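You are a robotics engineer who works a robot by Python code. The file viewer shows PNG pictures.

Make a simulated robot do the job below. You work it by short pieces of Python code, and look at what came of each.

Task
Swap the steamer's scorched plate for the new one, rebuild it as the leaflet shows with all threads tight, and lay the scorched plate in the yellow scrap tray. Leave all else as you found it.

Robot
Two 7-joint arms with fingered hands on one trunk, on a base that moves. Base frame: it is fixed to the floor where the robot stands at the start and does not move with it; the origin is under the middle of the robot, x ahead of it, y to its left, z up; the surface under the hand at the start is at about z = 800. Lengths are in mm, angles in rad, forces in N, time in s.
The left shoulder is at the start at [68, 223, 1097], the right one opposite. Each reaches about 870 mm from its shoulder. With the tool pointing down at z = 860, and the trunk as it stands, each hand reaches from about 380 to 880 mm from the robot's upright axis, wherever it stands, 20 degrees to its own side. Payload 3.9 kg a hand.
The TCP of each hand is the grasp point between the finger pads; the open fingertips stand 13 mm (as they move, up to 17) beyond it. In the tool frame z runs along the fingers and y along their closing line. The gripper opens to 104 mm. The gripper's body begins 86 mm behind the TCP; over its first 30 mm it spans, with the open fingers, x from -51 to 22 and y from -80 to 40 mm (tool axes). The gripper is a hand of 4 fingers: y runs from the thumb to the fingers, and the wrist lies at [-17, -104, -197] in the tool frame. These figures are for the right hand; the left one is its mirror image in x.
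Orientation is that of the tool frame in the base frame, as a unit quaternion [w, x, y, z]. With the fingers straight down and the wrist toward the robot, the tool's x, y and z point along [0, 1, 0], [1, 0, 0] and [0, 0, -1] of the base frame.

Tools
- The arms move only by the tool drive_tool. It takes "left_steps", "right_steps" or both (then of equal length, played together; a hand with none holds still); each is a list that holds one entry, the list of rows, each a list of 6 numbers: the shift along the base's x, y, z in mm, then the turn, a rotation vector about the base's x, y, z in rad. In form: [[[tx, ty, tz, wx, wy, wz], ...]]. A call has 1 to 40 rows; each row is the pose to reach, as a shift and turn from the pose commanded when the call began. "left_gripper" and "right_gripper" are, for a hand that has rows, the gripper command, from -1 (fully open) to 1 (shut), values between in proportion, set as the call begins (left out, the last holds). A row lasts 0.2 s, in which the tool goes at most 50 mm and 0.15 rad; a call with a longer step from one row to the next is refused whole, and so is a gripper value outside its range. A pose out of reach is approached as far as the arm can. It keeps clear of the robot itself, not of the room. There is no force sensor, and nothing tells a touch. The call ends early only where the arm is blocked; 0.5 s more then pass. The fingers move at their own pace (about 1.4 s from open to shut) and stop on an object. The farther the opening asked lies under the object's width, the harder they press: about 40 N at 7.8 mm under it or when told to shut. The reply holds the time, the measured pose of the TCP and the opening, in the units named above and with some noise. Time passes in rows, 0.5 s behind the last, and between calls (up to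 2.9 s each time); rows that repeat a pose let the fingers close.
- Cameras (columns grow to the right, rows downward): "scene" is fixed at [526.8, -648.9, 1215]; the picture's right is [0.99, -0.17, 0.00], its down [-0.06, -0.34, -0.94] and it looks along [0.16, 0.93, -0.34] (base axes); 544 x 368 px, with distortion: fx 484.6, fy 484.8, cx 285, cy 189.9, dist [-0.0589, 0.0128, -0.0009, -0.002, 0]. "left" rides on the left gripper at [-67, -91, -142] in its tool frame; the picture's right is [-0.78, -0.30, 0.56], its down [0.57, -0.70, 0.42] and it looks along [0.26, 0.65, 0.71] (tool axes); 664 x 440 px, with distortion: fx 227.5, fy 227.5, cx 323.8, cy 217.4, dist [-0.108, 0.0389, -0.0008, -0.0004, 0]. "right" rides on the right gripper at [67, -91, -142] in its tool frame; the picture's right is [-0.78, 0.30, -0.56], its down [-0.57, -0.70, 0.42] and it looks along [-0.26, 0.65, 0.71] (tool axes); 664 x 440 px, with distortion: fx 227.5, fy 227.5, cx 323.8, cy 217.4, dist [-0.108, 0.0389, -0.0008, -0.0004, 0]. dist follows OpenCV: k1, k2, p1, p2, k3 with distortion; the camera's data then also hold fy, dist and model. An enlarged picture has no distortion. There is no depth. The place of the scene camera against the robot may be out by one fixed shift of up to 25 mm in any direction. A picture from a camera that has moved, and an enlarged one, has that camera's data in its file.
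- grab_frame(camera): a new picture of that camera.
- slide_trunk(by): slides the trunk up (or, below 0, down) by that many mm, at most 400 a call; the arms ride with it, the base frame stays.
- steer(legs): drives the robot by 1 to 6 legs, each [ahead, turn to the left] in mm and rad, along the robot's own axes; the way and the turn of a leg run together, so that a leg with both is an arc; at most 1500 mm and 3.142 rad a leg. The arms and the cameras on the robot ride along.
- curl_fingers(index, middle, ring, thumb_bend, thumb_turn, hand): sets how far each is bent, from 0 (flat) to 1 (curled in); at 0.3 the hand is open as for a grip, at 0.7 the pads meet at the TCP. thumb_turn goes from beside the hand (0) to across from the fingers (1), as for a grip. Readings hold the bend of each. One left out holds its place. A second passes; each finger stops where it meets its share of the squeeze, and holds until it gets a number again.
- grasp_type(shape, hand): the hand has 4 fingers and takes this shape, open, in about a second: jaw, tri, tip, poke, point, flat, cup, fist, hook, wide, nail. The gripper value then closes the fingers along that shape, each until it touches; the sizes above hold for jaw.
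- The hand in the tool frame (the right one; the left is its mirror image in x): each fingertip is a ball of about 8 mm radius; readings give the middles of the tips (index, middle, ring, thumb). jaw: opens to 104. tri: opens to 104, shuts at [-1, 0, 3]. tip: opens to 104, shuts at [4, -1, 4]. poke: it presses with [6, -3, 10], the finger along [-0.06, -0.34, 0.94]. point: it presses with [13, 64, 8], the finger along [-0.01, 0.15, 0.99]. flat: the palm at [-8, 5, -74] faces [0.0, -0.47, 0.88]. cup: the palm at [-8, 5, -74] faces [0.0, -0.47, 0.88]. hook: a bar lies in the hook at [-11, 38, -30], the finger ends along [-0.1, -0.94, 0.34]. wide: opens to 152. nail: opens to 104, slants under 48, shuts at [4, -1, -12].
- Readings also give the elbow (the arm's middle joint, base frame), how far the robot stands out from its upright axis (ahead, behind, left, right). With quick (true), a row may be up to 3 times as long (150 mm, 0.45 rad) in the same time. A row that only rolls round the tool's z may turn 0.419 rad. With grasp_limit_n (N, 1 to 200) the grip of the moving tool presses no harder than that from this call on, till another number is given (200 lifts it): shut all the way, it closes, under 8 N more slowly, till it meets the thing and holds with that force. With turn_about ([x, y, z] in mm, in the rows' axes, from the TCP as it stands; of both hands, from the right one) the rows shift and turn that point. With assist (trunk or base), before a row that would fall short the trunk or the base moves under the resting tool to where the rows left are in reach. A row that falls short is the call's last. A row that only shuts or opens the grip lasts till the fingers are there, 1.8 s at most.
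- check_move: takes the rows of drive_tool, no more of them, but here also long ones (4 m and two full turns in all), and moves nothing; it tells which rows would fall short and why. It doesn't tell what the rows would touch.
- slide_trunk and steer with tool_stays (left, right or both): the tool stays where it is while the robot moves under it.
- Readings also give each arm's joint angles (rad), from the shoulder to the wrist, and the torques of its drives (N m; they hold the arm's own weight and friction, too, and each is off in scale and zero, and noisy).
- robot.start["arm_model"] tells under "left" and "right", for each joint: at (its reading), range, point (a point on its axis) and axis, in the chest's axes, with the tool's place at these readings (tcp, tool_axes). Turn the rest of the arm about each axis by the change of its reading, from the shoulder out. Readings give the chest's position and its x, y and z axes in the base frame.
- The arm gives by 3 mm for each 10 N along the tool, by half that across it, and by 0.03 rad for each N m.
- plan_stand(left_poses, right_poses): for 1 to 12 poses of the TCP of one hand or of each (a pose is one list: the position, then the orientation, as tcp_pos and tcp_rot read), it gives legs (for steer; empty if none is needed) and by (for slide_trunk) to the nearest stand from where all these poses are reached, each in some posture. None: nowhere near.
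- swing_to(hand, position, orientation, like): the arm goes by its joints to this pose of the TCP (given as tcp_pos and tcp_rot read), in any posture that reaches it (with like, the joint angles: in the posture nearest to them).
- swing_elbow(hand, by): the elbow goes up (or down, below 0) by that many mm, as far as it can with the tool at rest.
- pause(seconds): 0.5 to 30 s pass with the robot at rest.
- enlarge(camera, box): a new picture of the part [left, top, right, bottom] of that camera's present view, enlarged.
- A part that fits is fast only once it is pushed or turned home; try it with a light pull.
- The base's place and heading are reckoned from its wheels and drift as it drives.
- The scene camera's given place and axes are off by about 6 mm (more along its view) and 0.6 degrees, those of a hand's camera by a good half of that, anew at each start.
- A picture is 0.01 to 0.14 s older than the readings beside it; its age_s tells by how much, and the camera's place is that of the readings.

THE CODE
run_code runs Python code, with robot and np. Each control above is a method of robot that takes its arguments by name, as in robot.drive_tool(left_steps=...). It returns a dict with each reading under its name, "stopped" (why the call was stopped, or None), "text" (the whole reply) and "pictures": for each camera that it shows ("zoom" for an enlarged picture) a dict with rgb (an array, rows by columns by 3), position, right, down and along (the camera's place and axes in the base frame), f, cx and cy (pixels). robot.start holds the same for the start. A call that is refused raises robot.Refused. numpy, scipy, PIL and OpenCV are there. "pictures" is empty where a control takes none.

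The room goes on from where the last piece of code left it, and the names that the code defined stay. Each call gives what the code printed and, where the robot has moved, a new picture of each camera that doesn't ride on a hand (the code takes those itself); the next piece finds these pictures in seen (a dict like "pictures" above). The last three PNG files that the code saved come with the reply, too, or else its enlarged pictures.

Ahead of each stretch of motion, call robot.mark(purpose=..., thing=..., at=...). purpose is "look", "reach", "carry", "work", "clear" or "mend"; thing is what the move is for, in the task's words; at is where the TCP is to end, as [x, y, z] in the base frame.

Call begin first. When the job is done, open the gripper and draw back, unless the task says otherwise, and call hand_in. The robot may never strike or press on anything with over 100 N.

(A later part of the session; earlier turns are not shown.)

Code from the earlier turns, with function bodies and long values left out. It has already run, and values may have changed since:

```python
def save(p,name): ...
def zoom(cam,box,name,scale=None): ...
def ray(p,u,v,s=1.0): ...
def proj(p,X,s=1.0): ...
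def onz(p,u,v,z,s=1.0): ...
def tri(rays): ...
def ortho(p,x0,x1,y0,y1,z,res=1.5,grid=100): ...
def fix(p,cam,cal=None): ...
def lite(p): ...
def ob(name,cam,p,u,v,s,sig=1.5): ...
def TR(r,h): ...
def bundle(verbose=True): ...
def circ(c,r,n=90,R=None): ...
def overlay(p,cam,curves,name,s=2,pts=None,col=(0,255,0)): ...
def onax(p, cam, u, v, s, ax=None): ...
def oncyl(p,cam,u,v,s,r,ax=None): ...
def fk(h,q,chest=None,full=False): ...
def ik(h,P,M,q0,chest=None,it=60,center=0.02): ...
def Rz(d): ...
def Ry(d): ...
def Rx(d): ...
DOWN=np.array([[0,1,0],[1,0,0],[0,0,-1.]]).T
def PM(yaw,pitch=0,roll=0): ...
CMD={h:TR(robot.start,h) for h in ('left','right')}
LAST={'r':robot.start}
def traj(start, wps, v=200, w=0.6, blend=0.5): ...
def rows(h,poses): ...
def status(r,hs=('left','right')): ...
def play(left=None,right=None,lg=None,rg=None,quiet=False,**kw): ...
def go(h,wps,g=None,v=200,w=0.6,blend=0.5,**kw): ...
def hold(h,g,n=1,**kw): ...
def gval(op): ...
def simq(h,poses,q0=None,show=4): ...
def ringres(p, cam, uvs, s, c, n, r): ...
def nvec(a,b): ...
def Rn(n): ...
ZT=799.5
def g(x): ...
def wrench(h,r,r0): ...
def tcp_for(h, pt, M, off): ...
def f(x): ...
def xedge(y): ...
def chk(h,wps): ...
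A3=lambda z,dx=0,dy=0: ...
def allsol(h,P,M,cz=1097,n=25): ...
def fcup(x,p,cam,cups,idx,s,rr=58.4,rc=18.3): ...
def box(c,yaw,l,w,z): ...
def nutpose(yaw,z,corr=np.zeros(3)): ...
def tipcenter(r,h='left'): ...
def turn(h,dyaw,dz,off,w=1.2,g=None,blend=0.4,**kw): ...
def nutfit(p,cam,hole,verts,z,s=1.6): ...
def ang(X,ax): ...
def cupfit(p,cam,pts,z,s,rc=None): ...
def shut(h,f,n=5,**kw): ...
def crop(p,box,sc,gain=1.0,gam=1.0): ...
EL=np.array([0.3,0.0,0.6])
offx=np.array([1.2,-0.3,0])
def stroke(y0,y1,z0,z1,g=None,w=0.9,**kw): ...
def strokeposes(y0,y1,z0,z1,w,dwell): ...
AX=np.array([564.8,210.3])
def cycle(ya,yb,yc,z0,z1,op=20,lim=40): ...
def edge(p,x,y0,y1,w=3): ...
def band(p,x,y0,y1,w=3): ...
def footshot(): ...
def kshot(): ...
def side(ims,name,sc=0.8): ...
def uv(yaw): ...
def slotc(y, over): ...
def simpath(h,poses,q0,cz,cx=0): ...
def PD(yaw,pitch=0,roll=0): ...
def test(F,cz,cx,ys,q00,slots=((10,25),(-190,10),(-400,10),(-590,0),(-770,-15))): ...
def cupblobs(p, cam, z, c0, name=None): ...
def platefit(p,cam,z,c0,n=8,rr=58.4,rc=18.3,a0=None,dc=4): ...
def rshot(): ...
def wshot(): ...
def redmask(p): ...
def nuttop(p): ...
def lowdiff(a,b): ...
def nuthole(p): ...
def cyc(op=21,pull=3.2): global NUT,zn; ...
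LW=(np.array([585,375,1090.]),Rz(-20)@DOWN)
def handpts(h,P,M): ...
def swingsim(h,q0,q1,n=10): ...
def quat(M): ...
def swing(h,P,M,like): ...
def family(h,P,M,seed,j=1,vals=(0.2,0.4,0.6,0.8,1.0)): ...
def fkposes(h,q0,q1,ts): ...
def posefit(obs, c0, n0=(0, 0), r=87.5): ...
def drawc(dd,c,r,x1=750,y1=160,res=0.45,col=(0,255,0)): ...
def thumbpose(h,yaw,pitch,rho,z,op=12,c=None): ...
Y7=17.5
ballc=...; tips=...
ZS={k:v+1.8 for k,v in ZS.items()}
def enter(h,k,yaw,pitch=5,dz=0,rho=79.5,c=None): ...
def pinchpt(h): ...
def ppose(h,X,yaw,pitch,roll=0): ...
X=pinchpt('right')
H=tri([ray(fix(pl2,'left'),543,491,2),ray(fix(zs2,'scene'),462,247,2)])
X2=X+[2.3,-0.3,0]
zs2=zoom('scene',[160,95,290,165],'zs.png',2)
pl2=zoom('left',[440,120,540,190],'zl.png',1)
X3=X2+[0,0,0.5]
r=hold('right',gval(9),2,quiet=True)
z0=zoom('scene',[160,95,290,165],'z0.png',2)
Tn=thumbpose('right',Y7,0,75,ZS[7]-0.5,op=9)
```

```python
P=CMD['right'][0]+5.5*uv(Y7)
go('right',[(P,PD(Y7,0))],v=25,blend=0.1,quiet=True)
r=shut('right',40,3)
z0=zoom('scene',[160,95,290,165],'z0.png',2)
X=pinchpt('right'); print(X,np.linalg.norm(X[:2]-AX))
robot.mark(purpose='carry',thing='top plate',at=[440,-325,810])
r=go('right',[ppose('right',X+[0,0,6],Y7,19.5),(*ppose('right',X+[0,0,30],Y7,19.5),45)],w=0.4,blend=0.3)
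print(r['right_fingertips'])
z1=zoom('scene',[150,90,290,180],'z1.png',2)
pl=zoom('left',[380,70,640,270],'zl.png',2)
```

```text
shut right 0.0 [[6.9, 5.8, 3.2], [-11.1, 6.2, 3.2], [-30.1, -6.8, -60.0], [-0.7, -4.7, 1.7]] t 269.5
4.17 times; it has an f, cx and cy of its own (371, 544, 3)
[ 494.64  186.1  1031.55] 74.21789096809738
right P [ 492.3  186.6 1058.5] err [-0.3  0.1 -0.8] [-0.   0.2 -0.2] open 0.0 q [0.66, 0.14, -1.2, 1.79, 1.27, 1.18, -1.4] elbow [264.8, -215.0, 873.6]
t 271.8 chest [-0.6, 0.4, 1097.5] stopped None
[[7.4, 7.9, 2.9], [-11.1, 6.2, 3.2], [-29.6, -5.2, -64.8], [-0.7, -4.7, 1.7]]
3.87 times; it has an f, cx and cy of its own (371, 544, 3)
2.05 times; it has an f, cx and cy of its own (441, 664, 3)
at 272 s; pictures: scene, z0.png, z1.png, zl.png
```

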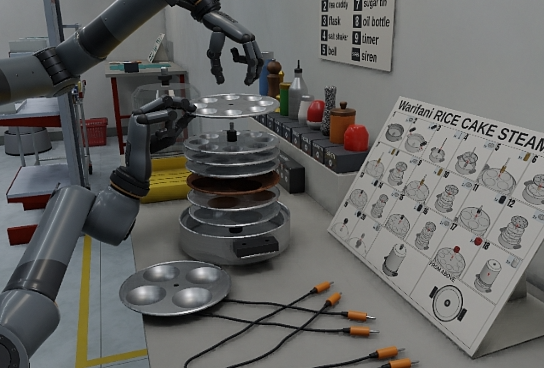

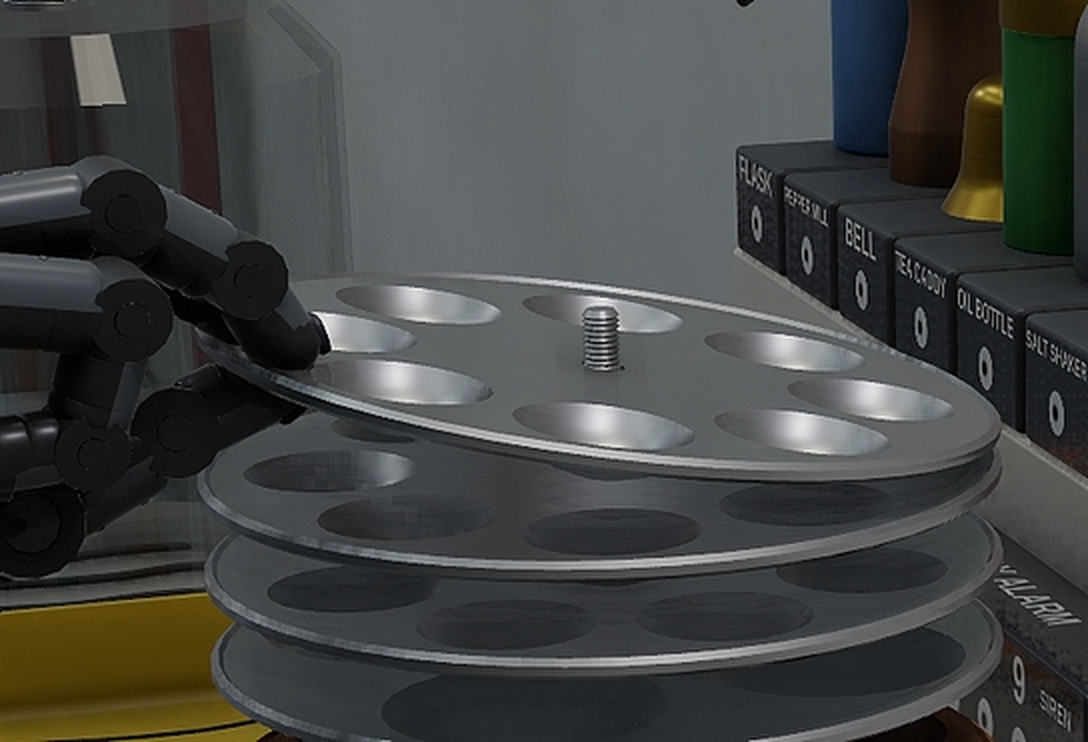

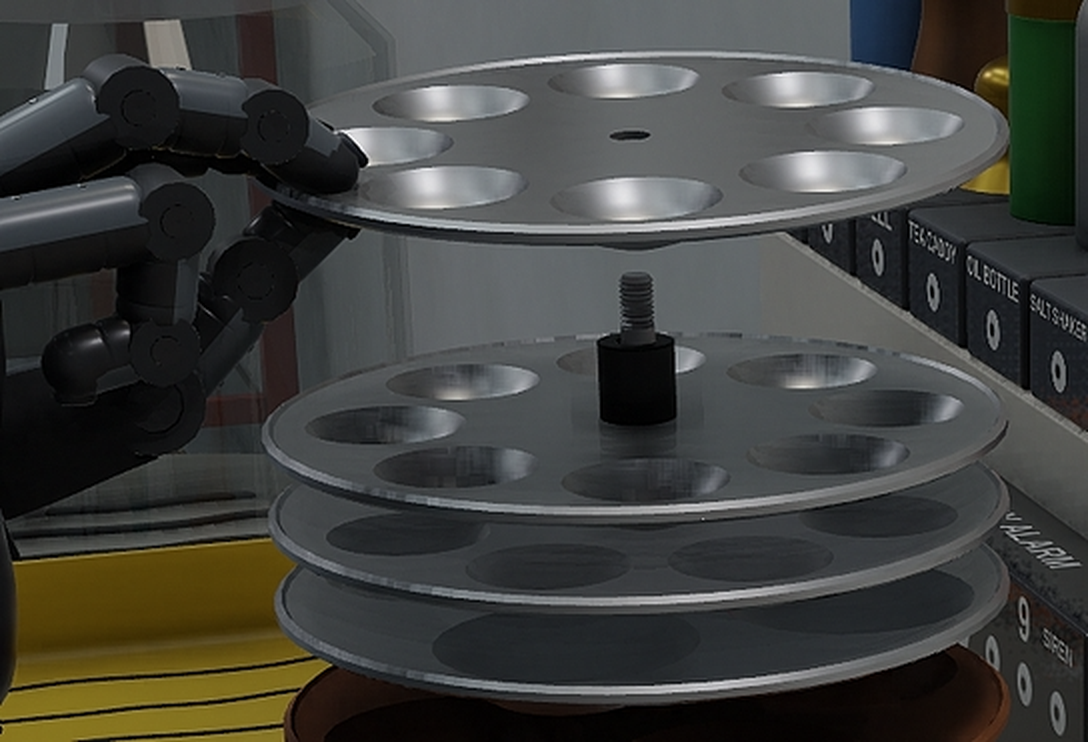

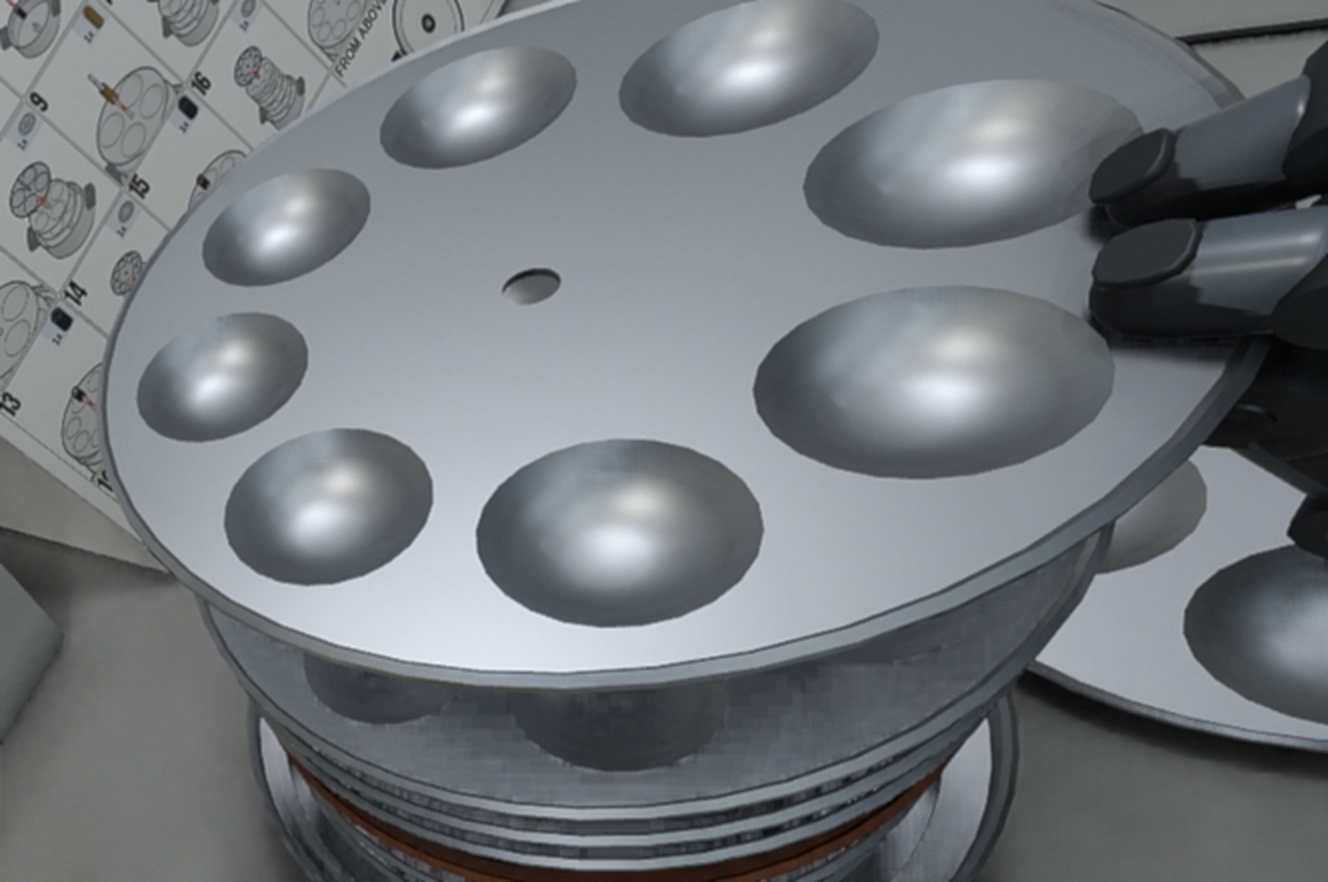

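```python
rimL=[(102,410),(130,290),(220,180),(350,85),(500,22),(1120,15),(1225,85),(1240,395),(1130,495),(950,590),(750,660),(560,688),(350,668),(190,595)]
rimS=[(300,110),(420,70),(640,50),(850,60),(970,90),(1009,130),(960,185),(820,226),(600,243),(420,234),(300,205)]
c,nn,e=posefit([(pl,'left',2,rimL,(531,286)),(z1,'scene',2,rimS,(630,135))],np.array([564,210,1060.]),(0.,0.0),86.3); print(c,nn,e,np.degrees(np.arccos(nn[2])))
def slot(y,inside=53): return np.array([xedge(y)+inside/0.9867,y,0])
SC=slot(-322); SC[2]=ZT+10.5; YC=3; X7=SC-74.3*uv(YC)
PIT=18
w=[ppose('right',[480,60,1062],12,19),ppose('right',[455,-150,960],6,PIT),ppose('right',X7+[0,0,40],YC,PIT),(*ppose('right',X7+[0,0,6],YC,PIT),60)]
print(SC,X7)
if chk('right',w):
    r=go('right',w,v=220)
    print(r['right_fingertips'])
    pr=robot.grab_frame(camera='right')['pictures']['right']
    overlay(pr,'right',[circ(SC+[0,0,6],86,360),np.array([[xedge(y),y,ZT] for y in range(-600,100,3)])],'r.png',2)
    pz=zoom('right',[170,190,390,390],'z.png',2)
```

```text
[ 567.26  212.36 1063.48] [-0.02 -0.08  1.  ] 5.6009898097377055 4.6948003765685975
[ 512.68 -322.    810.  ] [ 438.49 -325.89  810.  ]
every row is in reach
right P [ 437.1 -325.4  813. ] err [ 0.6 -0.4 -0.8] [ 0.2  0.2 -0.1] open 0.0 q [-0.07, 0.98, -0.95, 1.66, 1.0, 1.79, -0.52] elbow [66.2, -450.2, 916.6]
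t 275.9 chest [-0.5, 0.2, 1097.4] stopped None
[[7.4, 7.9, 2.9], [-11.1, 6.2, 3.2], [-29.6, -3.5, -63.6], [0.6, -5.6, 2.0]]
2.05 times; it has an f, cx and cy of its own (441, 664, 3)
at 276 s; pictures: scene, r.png, z.png
```

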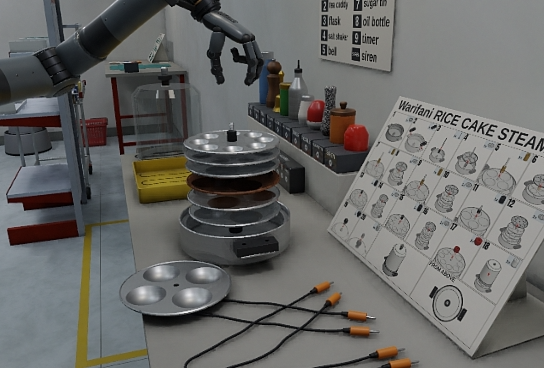

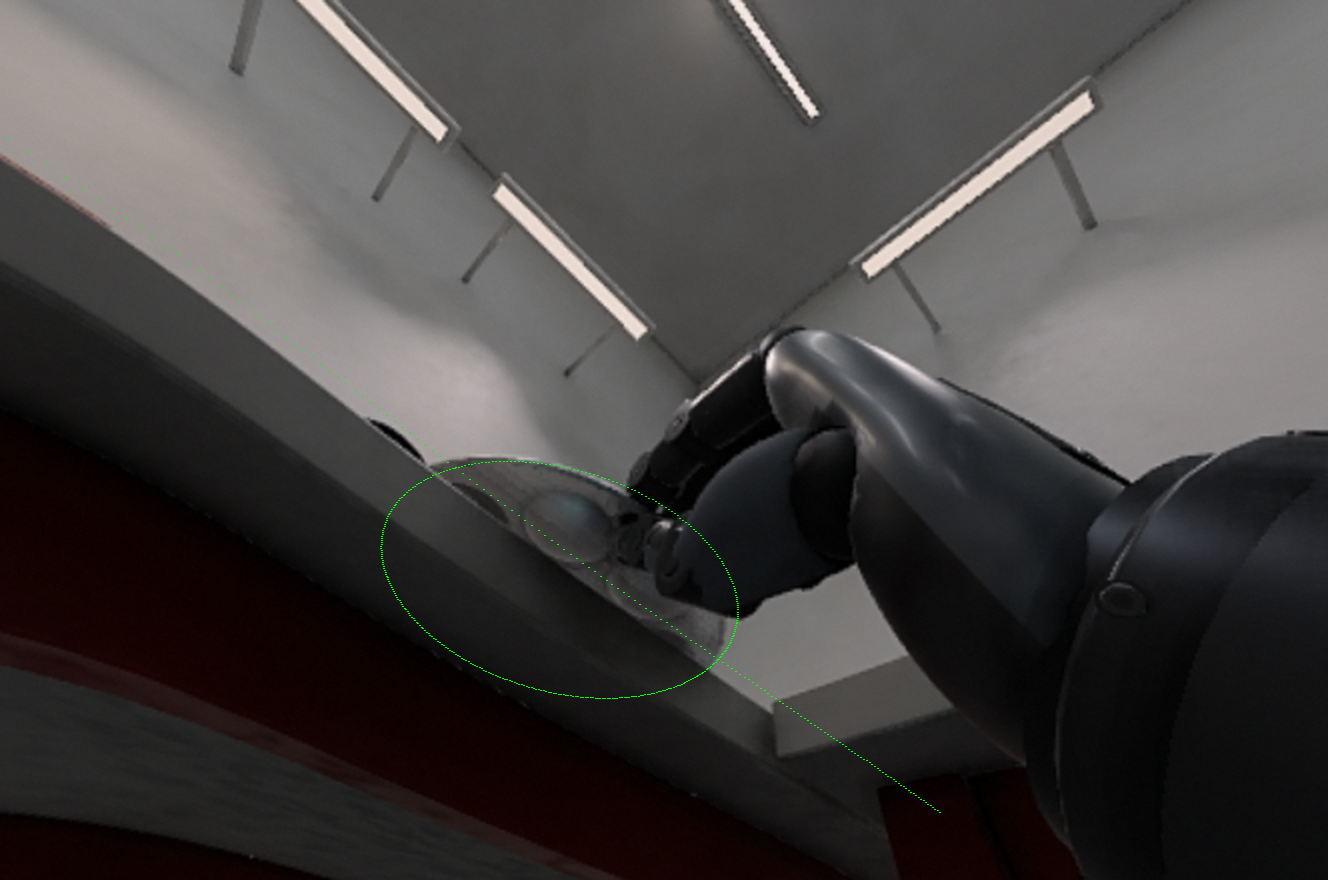

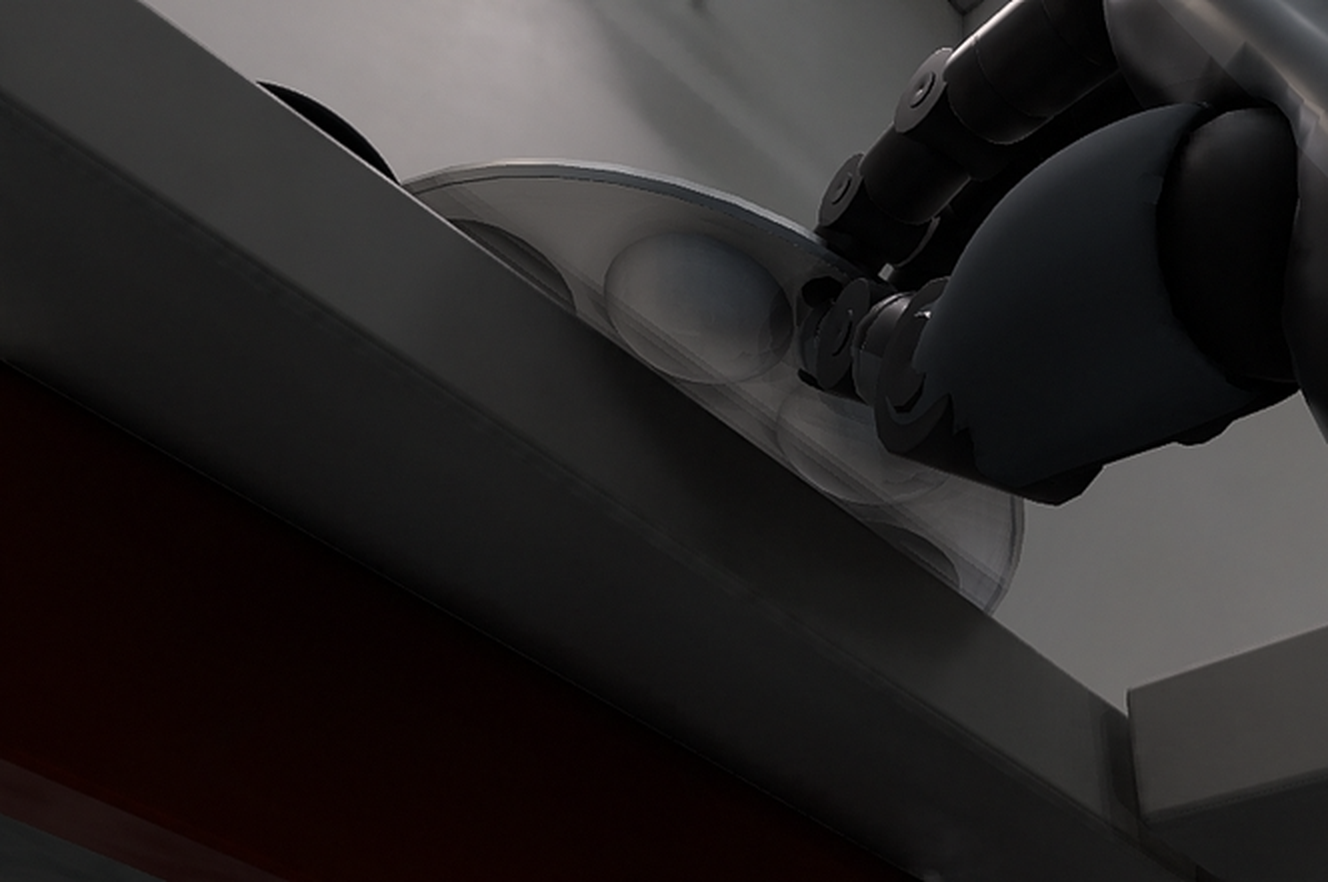

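```python
X7b=X7+[1.5,0,-0.7]
robot.mark(purpose='carry',thing='top plate',at=[float(x) for x in X7b])
go('right',[(*ppose('right',X7b,YC,PIT),25)],blend=0.2)
robot.mark(purpose='clear',thing='top plate',at=[float(x) for x in X7b-35*uv(YC)])
hold('right',gval(18),2,quiet=True)
pz0=zoom('right',[170,190,390,390],'z0.png',2)
go('right',[(*ppose('right',X7b-32*uv(YC),YC,12),80)],blend=0.2)
pz=zoom('right',[170,190,390,390],'z.png',2)
SLOT={7:dict(X=X7b.copy(),yaw=YC,pit=PIT,c=X7b+74.3*uv(YC),pic=pz,pose=CMD['right'])}
```

```text
right P [ 437.9 -326.2  807.4] err [-0.1 -1.2  0.3] [ 0.1  0.  -0.2] open 0.0 q [-0.1, 0.93, -0.9, 1.62, 0.96, 1.76, -0.49] elbow [62.8, -442.1, 904.5]
t 276.9 chest [-0.7, 0.2, 1097.8] stopped None
2.05 times; it has an f, cx and cy of its own (441, 664, 3)
right P [ 406.1 -326.5  807.7] err [0.3 0.2 0.4] [ 0.   0.1 -0.3] open 19.4 q [-0.22, 1.03, -0.89, 1.78, 0.98, 1.71, -0.54] elbow [33.5, -459.7, 932.5]
t 279.6 chest [-0.6, 0.3, 1097.8] stopped None
2.05 times; it has an f, cx and cy of its own (441, 664, 3)
at 280 s; pictures: scene, z0.png, z.png
```

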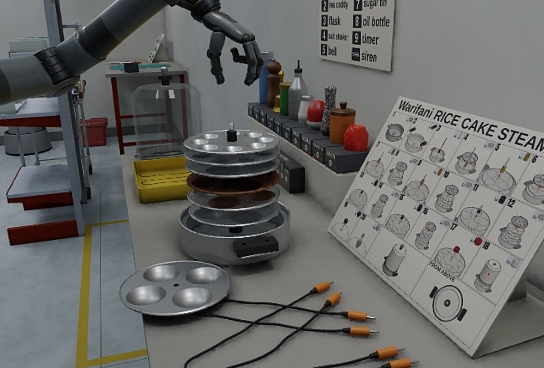

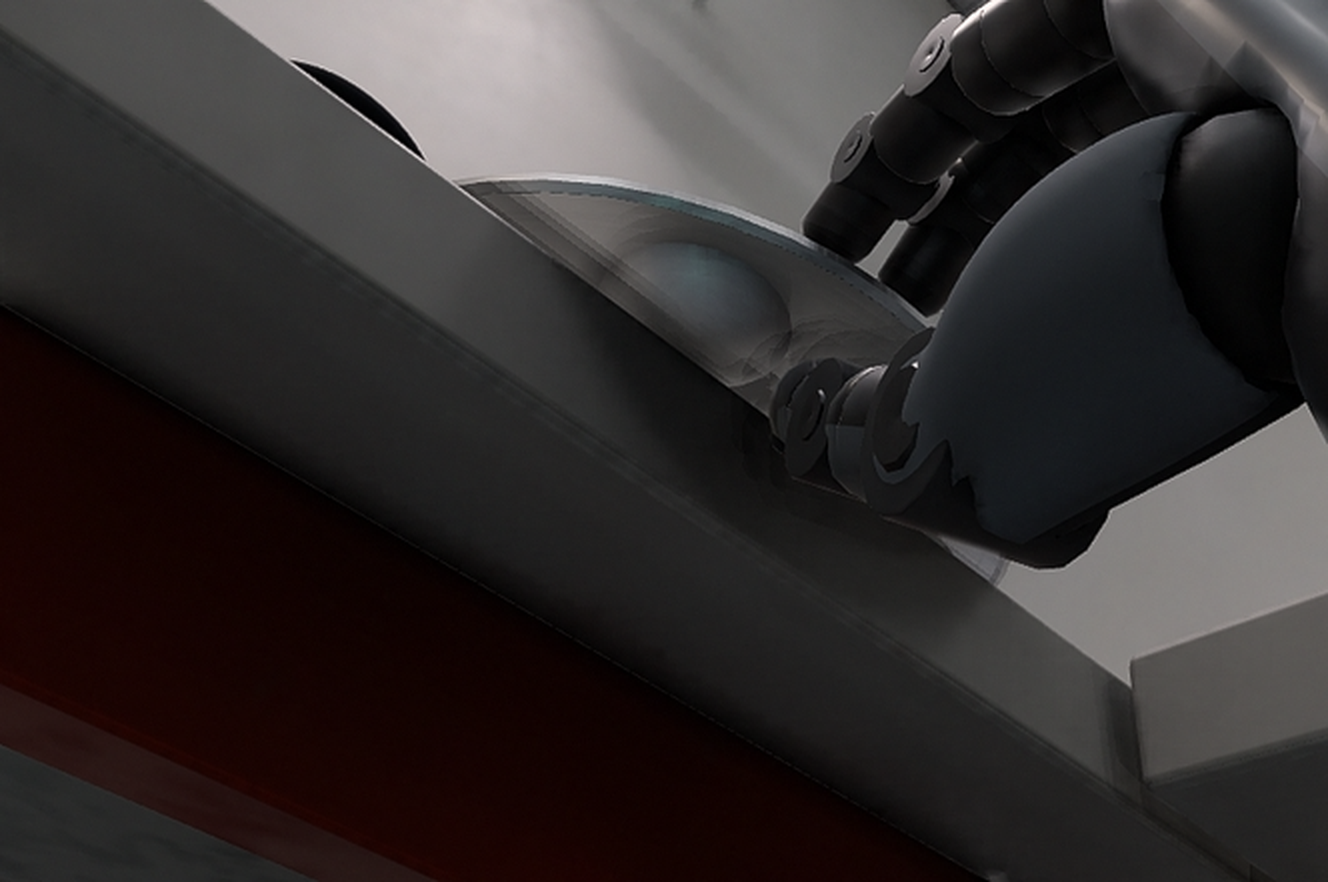

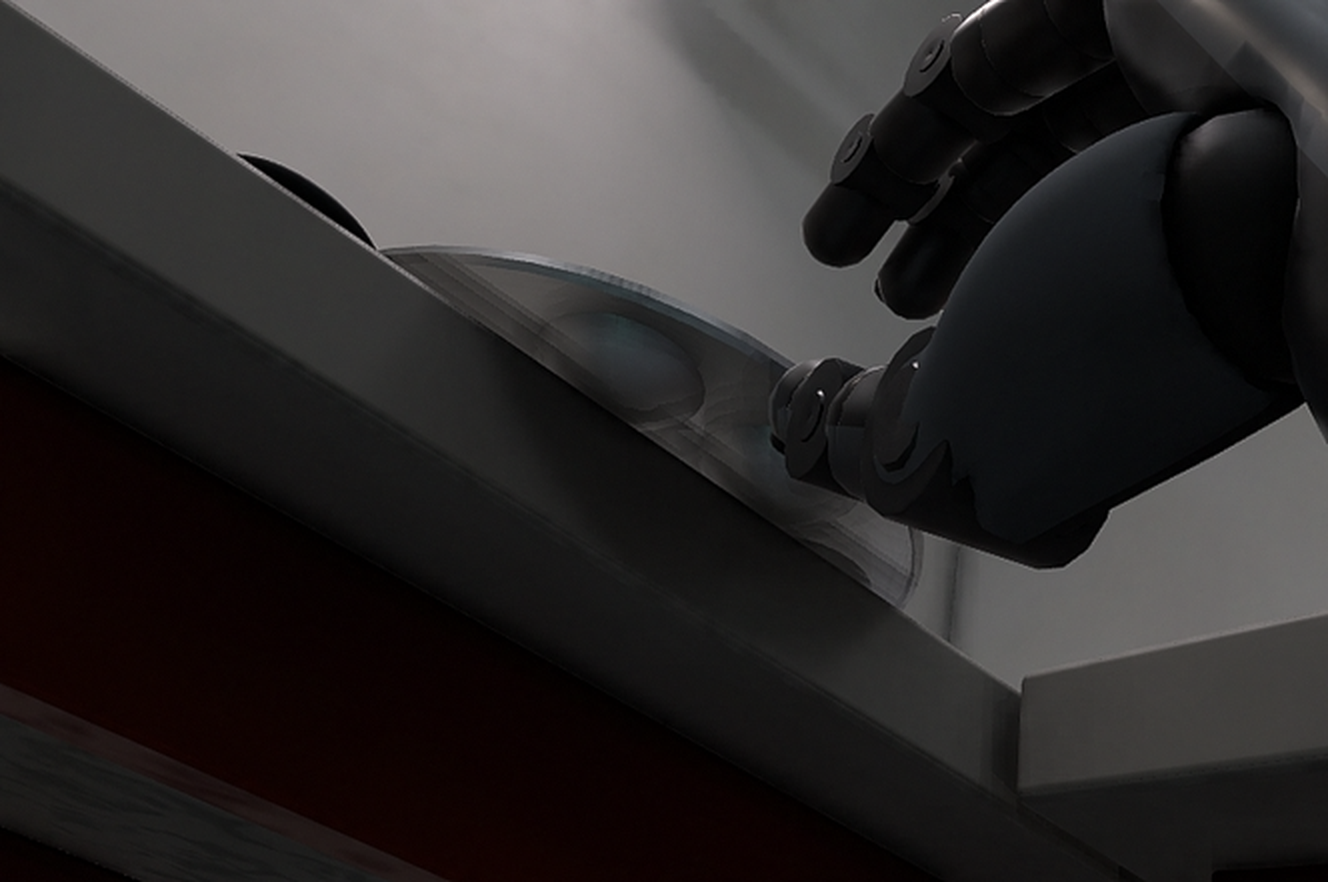

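```python
print(offx,EL)
MS=Rz(-20)@DOWN
NEST=np.array([1.2,1.0,3.3])   # where a spacer's axis lies in the left tool frame
def spose(X,M=None): M=MS if M is None else M; return (np.array(X,float)-M@NEST,M)
robot.mark(purpose='reach',thing='black spacer',at=[*map(float,AX),1015.])
w=[spose(A3(1075,5,20)),(*spose(A3(1042)),100)]
if chk('left',w+[spose(A3(1011.5))]):
    r=go('left',w,g=gval(30),v=200)
    print(r['left_fingertips'])
    pz=zoom('left',[280,200,400,310],'zl.png',1)
    T=tips('left')
    overlay(pz,'left',[circ(A3(1032),3.2),circ(A3(1017.6),8.5),circ(A3(999.6),8.5)]+[ballc(pz,'left',T[i],8) for i in (0,1,3)],'zl.png',2)
    zs=zoom('scene',[195,95,265,150],'zs.png',2)
    overlay(zs,'scene',[circ(A3(1032),3.2),circ(A3(1017.6),8.5),circ(A3(999.6),8.5)]+[ballc(zs,'scene',T[i],8) for i in (0,1,3)],'zs.png',2)
```

```text
[ 1.2 -0.3  0. ] [0.3 0.  0.6]
every row is in reach
left P [ 563.8  211.  1044.9] err [ 0.4  1.5 -0.4] [0.1 0.1 0. ] open 30.0 q [0.84, 1.24, -0.38, 2.12, 1.3, -1.48, 0.58] elbow [238.8, 467.5, 1075.1]
t 281.7 chest [-0.7, 0.2, 1097.8] stopped None
[[-9.3, 23.6, 4.1], [10.7, 23.0, 4.5], [30.4, -7.0, -53.6], [0.1, -23.6, 2.7]]
3.89 times; it has an f, cx and cy of its own (441, 664, 3)
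6.72 times; it has an f, cx and cy of its own (371, 544, 3)
at 282 s; pictures: scene, zl.png, zs.png
```

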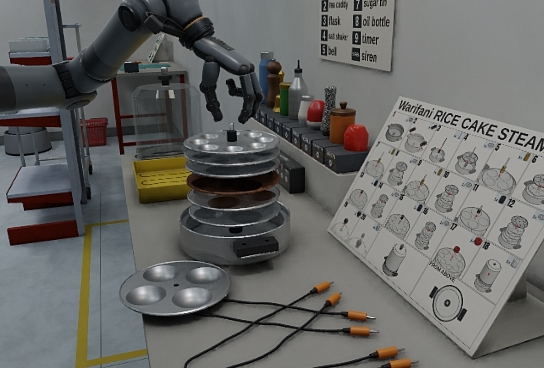

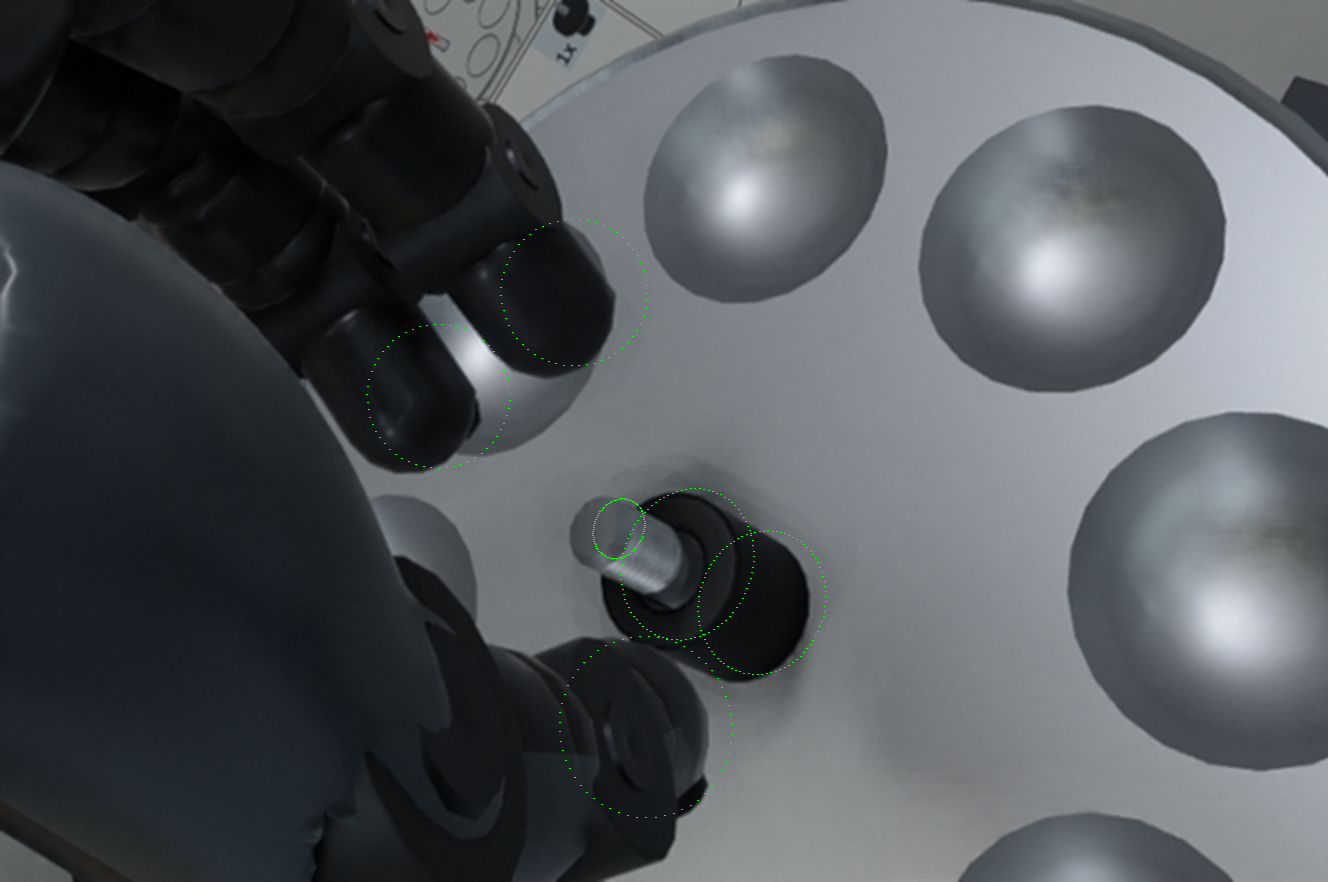

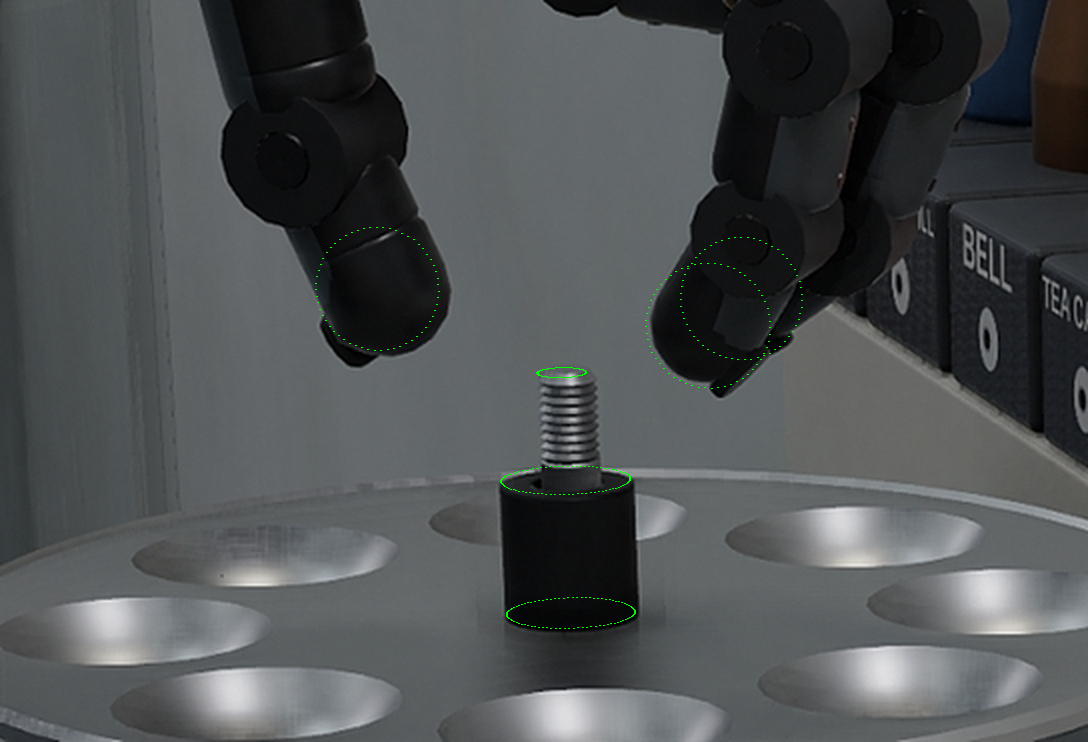

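```python
go('left',[(*spose(A3(1011.3)),60)],blend=0.2,quiet=True)
r=hold('left',gval(10),3); print(r['left_fingertips'])
zs=zoom('scene',[195,95,265,150],'zs0.png',1)
robot.mark(purpose='carry',thing='black spacer',at=[595,405,815])
r=go('left',[(*spose(A3(1058)),60)],blend=0.3); print(r['left_fingertips'])
zs=zoom('scene',[195,85,265,140],'zs.png',2)
pz=zoom('left',[280,200,400,310],'zl.png',2)
```

```text
left P [ 564.1  211.7 1013.8] err [ 0.7  2.2 -0.8] [ 0.1  0.1 -0. ] open 11.1 q [0.76, 1.25, -0.4, 2.15, 1.25, -1.4, 0.6] elbow [228.3, 474.7, 1066.5]
t 284.5 chest [0.1, 0.9, 1097.3] stopped None
[[-8.0, 14.0, 4.1], [11.1, 11.3, 2.6], [30.7, -7.7, -59.3], [0.1, -11.2, 1.5]]
6.72 times; it has an f, cx and cy of its own (371, 544, 3)
left P [ 563.9  209.8 1060.3] err [ 0.5  0.3 -1. ] [ 0.1  0.1 -0. ] open 11.1 q [0.88, 1.24, -0.38, 2.1, 1.32, -1.5, 0.58] elbow [242.8, 463.2, 1084.3]
t 286.2 chest [0.5, 0.8, 1097.3] stopped None
[[-8.0, 14.0, 4.1], [11.1, 11.3, 2.6], [30.3, -5.6, -64.0], [-0.6, -11.2, 2.3]]
6.71 times; it has an f, cx and cy of its own (371, 544, 3)
3.89 times; it has an f, cx and cy of its own (441, 664, 3)
at 286 s; pictures: scene, zs0.png, zs.png, zl.png
```

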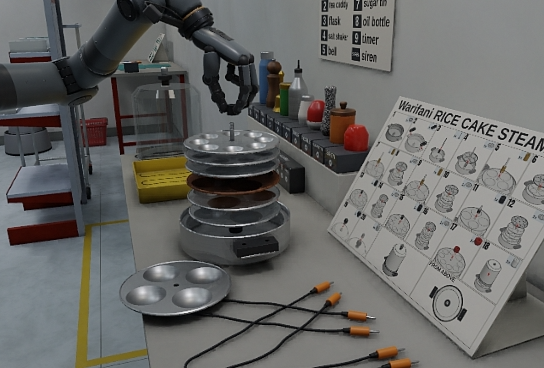

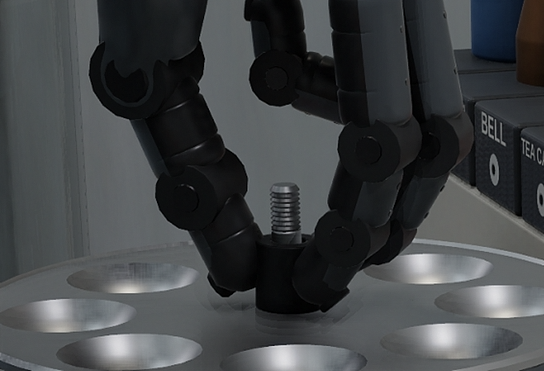

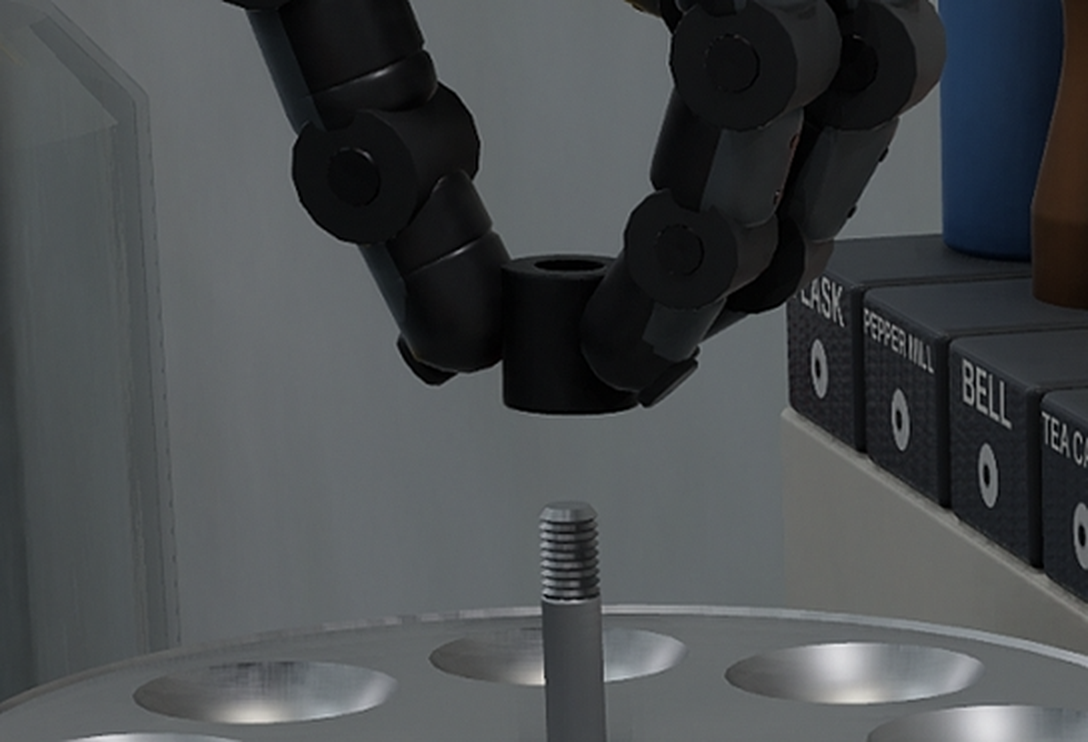

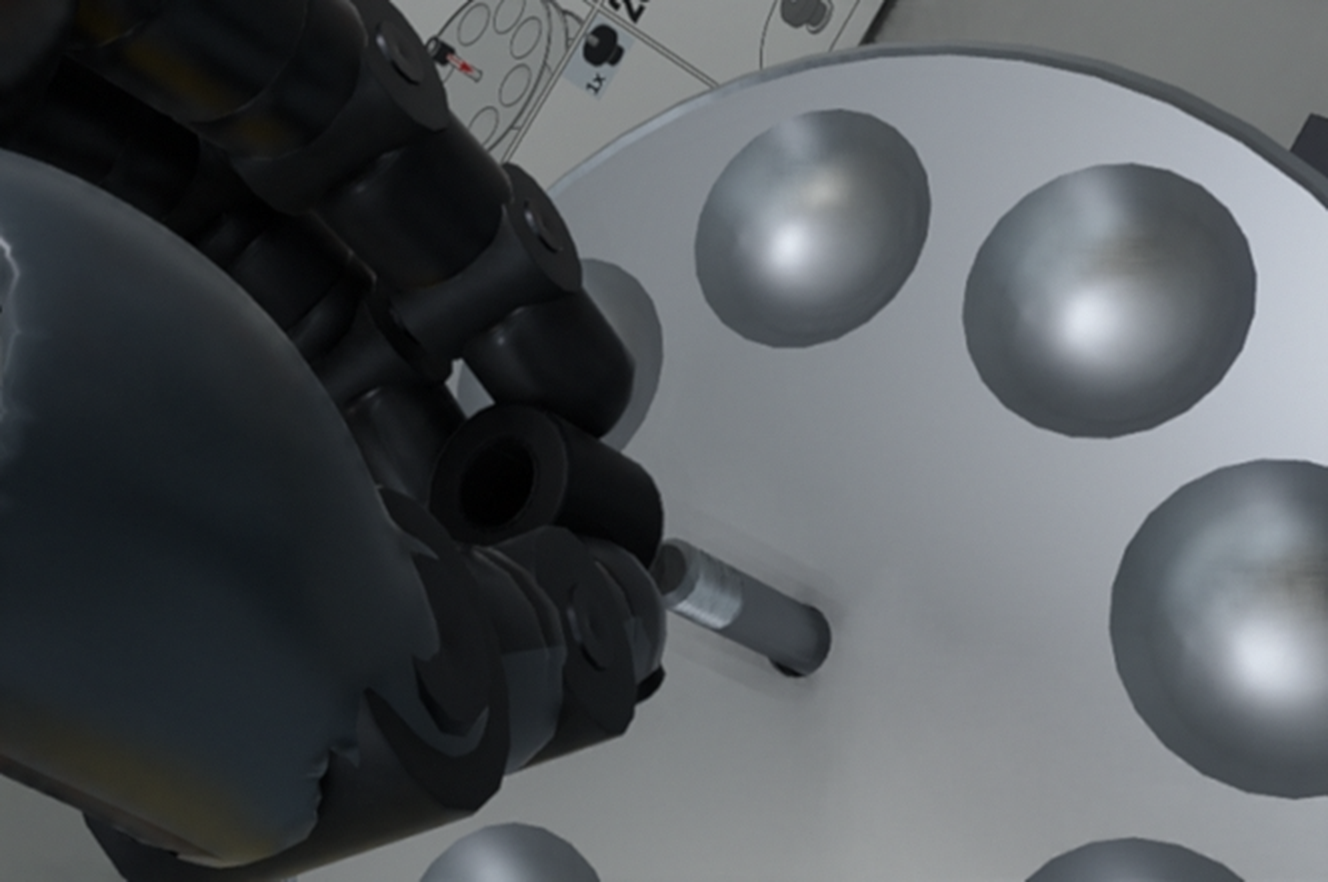

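```python
SREF=(pz,zs,CMD['left'])
PARK={1:np.array([598,405,812.5]),2:np.array([538,402,812.5]),3:np.array([480,392,812.5]),4:np.array([422,382,0.])}
def park(k):
    X=PARK[k]
    w=[spose(np.array([570,270,1060.])),spose(X+[-5,-5,200]),spose(X+[0,0,30]),(*spose(X),45)]
    assert chk('left',w)
    r=go('left',w,v=230); return r
park(1)
pz0=zoom('left',[280,200,400,310],'zl0.png',1)
robot.mark(purpose='clear',thing='black spacer',at=[585,375,1090])
hold('left',gval(28),2,quiet=True)
pz1=zoom('left',[280,200,400,310],'zl1.png',1)
PARKREF={1:(pz1,TR(LAST['r'],'left'))}
```

```text
every row is in reach
left P [597.2 405.5 815.2] err [ 0.6  1.3 -0.6] [ 0.1  0.1 -0. ] open 11.3 q [0.28, 1.21, -0.29, 1.74, 1.25, -0.98, -0.01] elbow [154.4, 484.7, 1004.0]
t 289.5 chest [0.4, 0.8, 1097.6] stopped None
3.89 times; it has an f, cx and cy of its own (441, 664, 3)
3.89 times; it has an f, cx and cy of its own (441, 664, 3)
at 291 s; pictures: scene, zl0.png, zl1.png
```

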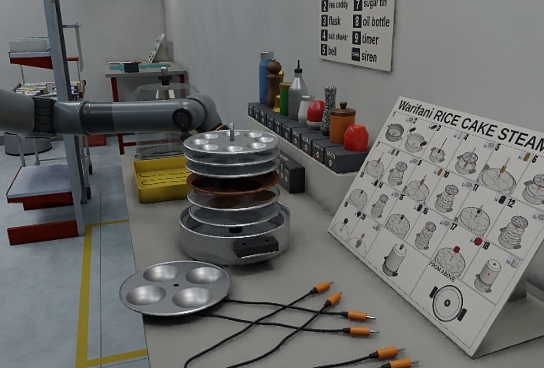

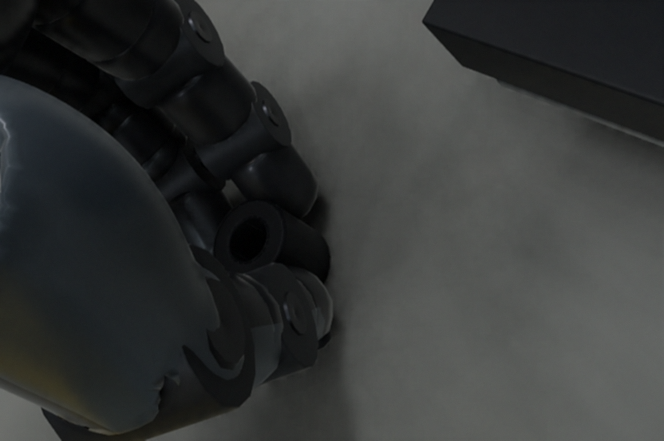

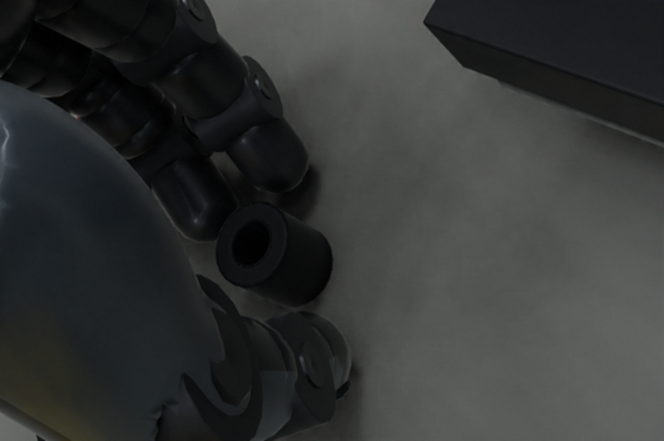

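```python
def tpose(h,yaw,pitch,rho,z,t,c=None):
    M=PD(yaw,pitch); c=AX if c is None else c
    return (np.array([c[0],c[1],z])-rho*uv(yaw)-M@np.array([0,t[1],t[2]]),M)
def gapview(h,k):
    T=tips(h); u=proj(fix(zoomS0,'scene'),T[3])[0] if False else None
    v=int(proj(fix(robot.start['pictures']['scene'],'scene'),A3(ZS[k],-80,0))[0][1])
    p=zoom('scene',[150,v-26,240,v+34],'zs.png',2)
    overlay(p,'scene',[circ(A3(ZS[j]),86,720) for j in (k,k-1)]+[ballc(p,'scene',T[i],8) for i in (0,1,3)],'zs.png',2); print('thumb',T[3],'rho',np.linalg.norm(T[3][:2]-AX),LAST['r'][h+'_fingertips']); return p
T0=tpose('right',Y7,0,101,ZS[6]-10,[0,-13.2,3])
robot.mark(purpose='reach',thing='second plate',at=[float(x) for x in T0[0]+26*uv(Y7)])
wr=[(np.array([400,-310,860.]),PD(4,8)),(np.array([410,-40,960.]),PD(12,2)),(T0[0]-30*uv(Y7)+[0,-10,-5],PD(Y7,0)),(*T0,100)]
wl=[(*spose(PARK[1]+[0,0,40]),100),spose(PARK[1]+[-5,-5,180]),LW]
if chk('right',wr) and chk('left',wl):
    play(left=traj(CMD['left'],wl,220),right=traj(CMD['right'],wr,220),rg=gval(9))
    p=gapview('right',6)
```

```text
every row is in reach
every row is in reach
left P [ 585.4  376.1 1090.1] err [0.4 1.1 0.1] [ 0.1  0.1 -0. ] open 27.8 q [0.76, 1.4, -0.17, 1.77, 1.52, -1.48, 0.14] elbow [199.5, 487.5, 1105.6]
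right P [ 464.9  178.9 1003. ] err [-0.7 -0.1  1.3] [0.  0.2 0. ] open 9.6 q [0.2, 0.05, -1.09, 2.02, 1.34, 0.8, -1.65] elbow [142.2, -209.7, 816.2]
t 295.2 chest [0.5, 1.0, 1097.0] stopped None
6.01 times; it has an f, cx and cy of its own (371, 544, 3)
thumb [467.89 180.28 990.09] rho 101.45637179638715 [[8.0, 11.7, 3.8], [-10.4, 12.0, 3.9], [-30.3, -7.0, -53.7], [0.4, -12.9, 3.3]]
at 295 s; pictures: scene, zs.png
```

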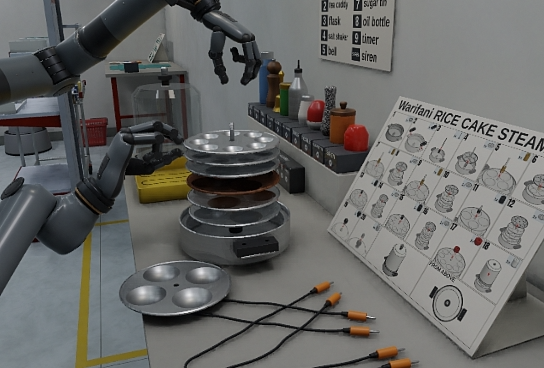

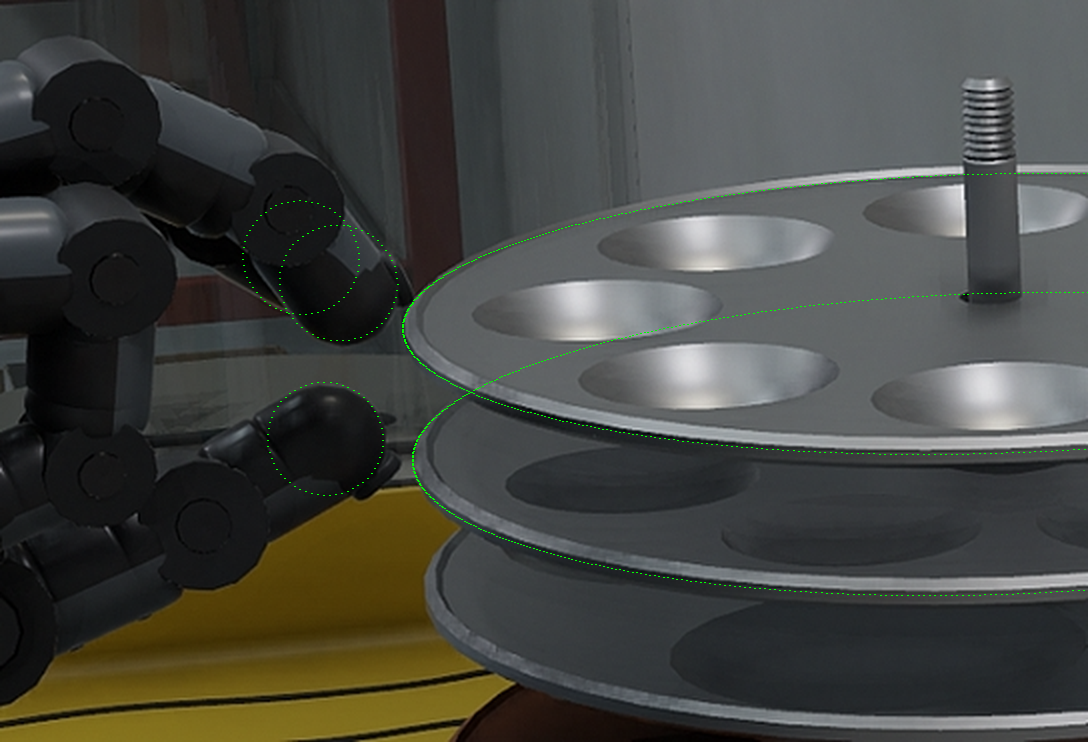

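```python
def enter2(h,k,yaw,t,dz=0,pitch=0,gap=10,rho=73.7,zend=-1.3):
    z=ZS[k]+dz
    return [(*tpose(h,yaw,pitch,95,z-gap,t),50),(*tpose(h,yaw,pitch,88.5,z-gap+0.4,t),30),(*tpose(h,yaw,pitch,84,z-7.3,t),30),(*tpose(h,yaw,pitch,79,z-4,t),30),(*tpose(h,yaw,pitch,rho,z+zend,t),30)]
go('right',enter2('right',6,Y7,[0,-13,3.3],dz=-0.3),blend=0.1)
z0=zoom('scene',[160,105,290,175],'z0.png',1)
r=shut('right',40,3)
z0=zoom('scene',[160,105,290,175],'z1.png',1)
X=pinchpt('right'); print(X,np.linalg.norm(X[:2]-AX))
robot.mark(purpose='carry',thing='second plate',at=[410,-150,810])
r=go('right',[ppose('right',X+[0,0,6],Y7,17),(*ppose('right',[X[0],X[1],1060],Y7,18),45)],w=0.4,blend=0.3)
print(r['right_fingertips'])
z1=zoom('scene',[150,90,290,180],'z2.png',2)
```

```text
right P [ 492.6  187.4 1010.5] err [1.2 0.3 0.6] [ 0.1  0.1 -0. ] open 9.6 q [0.25, 0.0, -1.03, 1.96, 1.37, 0.77, -1.64] elbow [154.1, -194.6, 821.0]
t 296.7 chest [0.6, 1.1, 1097.0] stopped None
4.17 times; it has an f, cx and cy of its own (371, 544, 3)
shut right 0.0 [[6.7, 7.2, 3.4], [-11.3, 4.7, 3.0], [-29.8, -6.8, -58.2], [-1.1, -5.5, 1.9]] t 298.0
4.17 times; it has an f, cx and cy of its own (371, 544, 3)
[ 494.05  186.94 1011.4 ] 74.50671110712112
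right P [ 491.8  188.  1057.2] err [-0.1  0.7 -0.6] [-0.1  0.   0.1] open 0.0 q [0.46, 0.04, -1.09, 1.79, 1.08, 0.99, -1.34] elbow [213.4, -194.4, 844.6]
t 300.3 chest [0.7, 1.1, 1097.3] stopped None
[[6.7, 7.2, 3.4], [-11.1, 5.1, 3.4], [-29.8, -4.0, -63.3], [-0.5, -5.2, 0.9]]
3.87 times; it has an f, cx and cy of its own (371, 544, 3)
at 300 s; pictures: scene, z0.png, z1.png, z2.png
```

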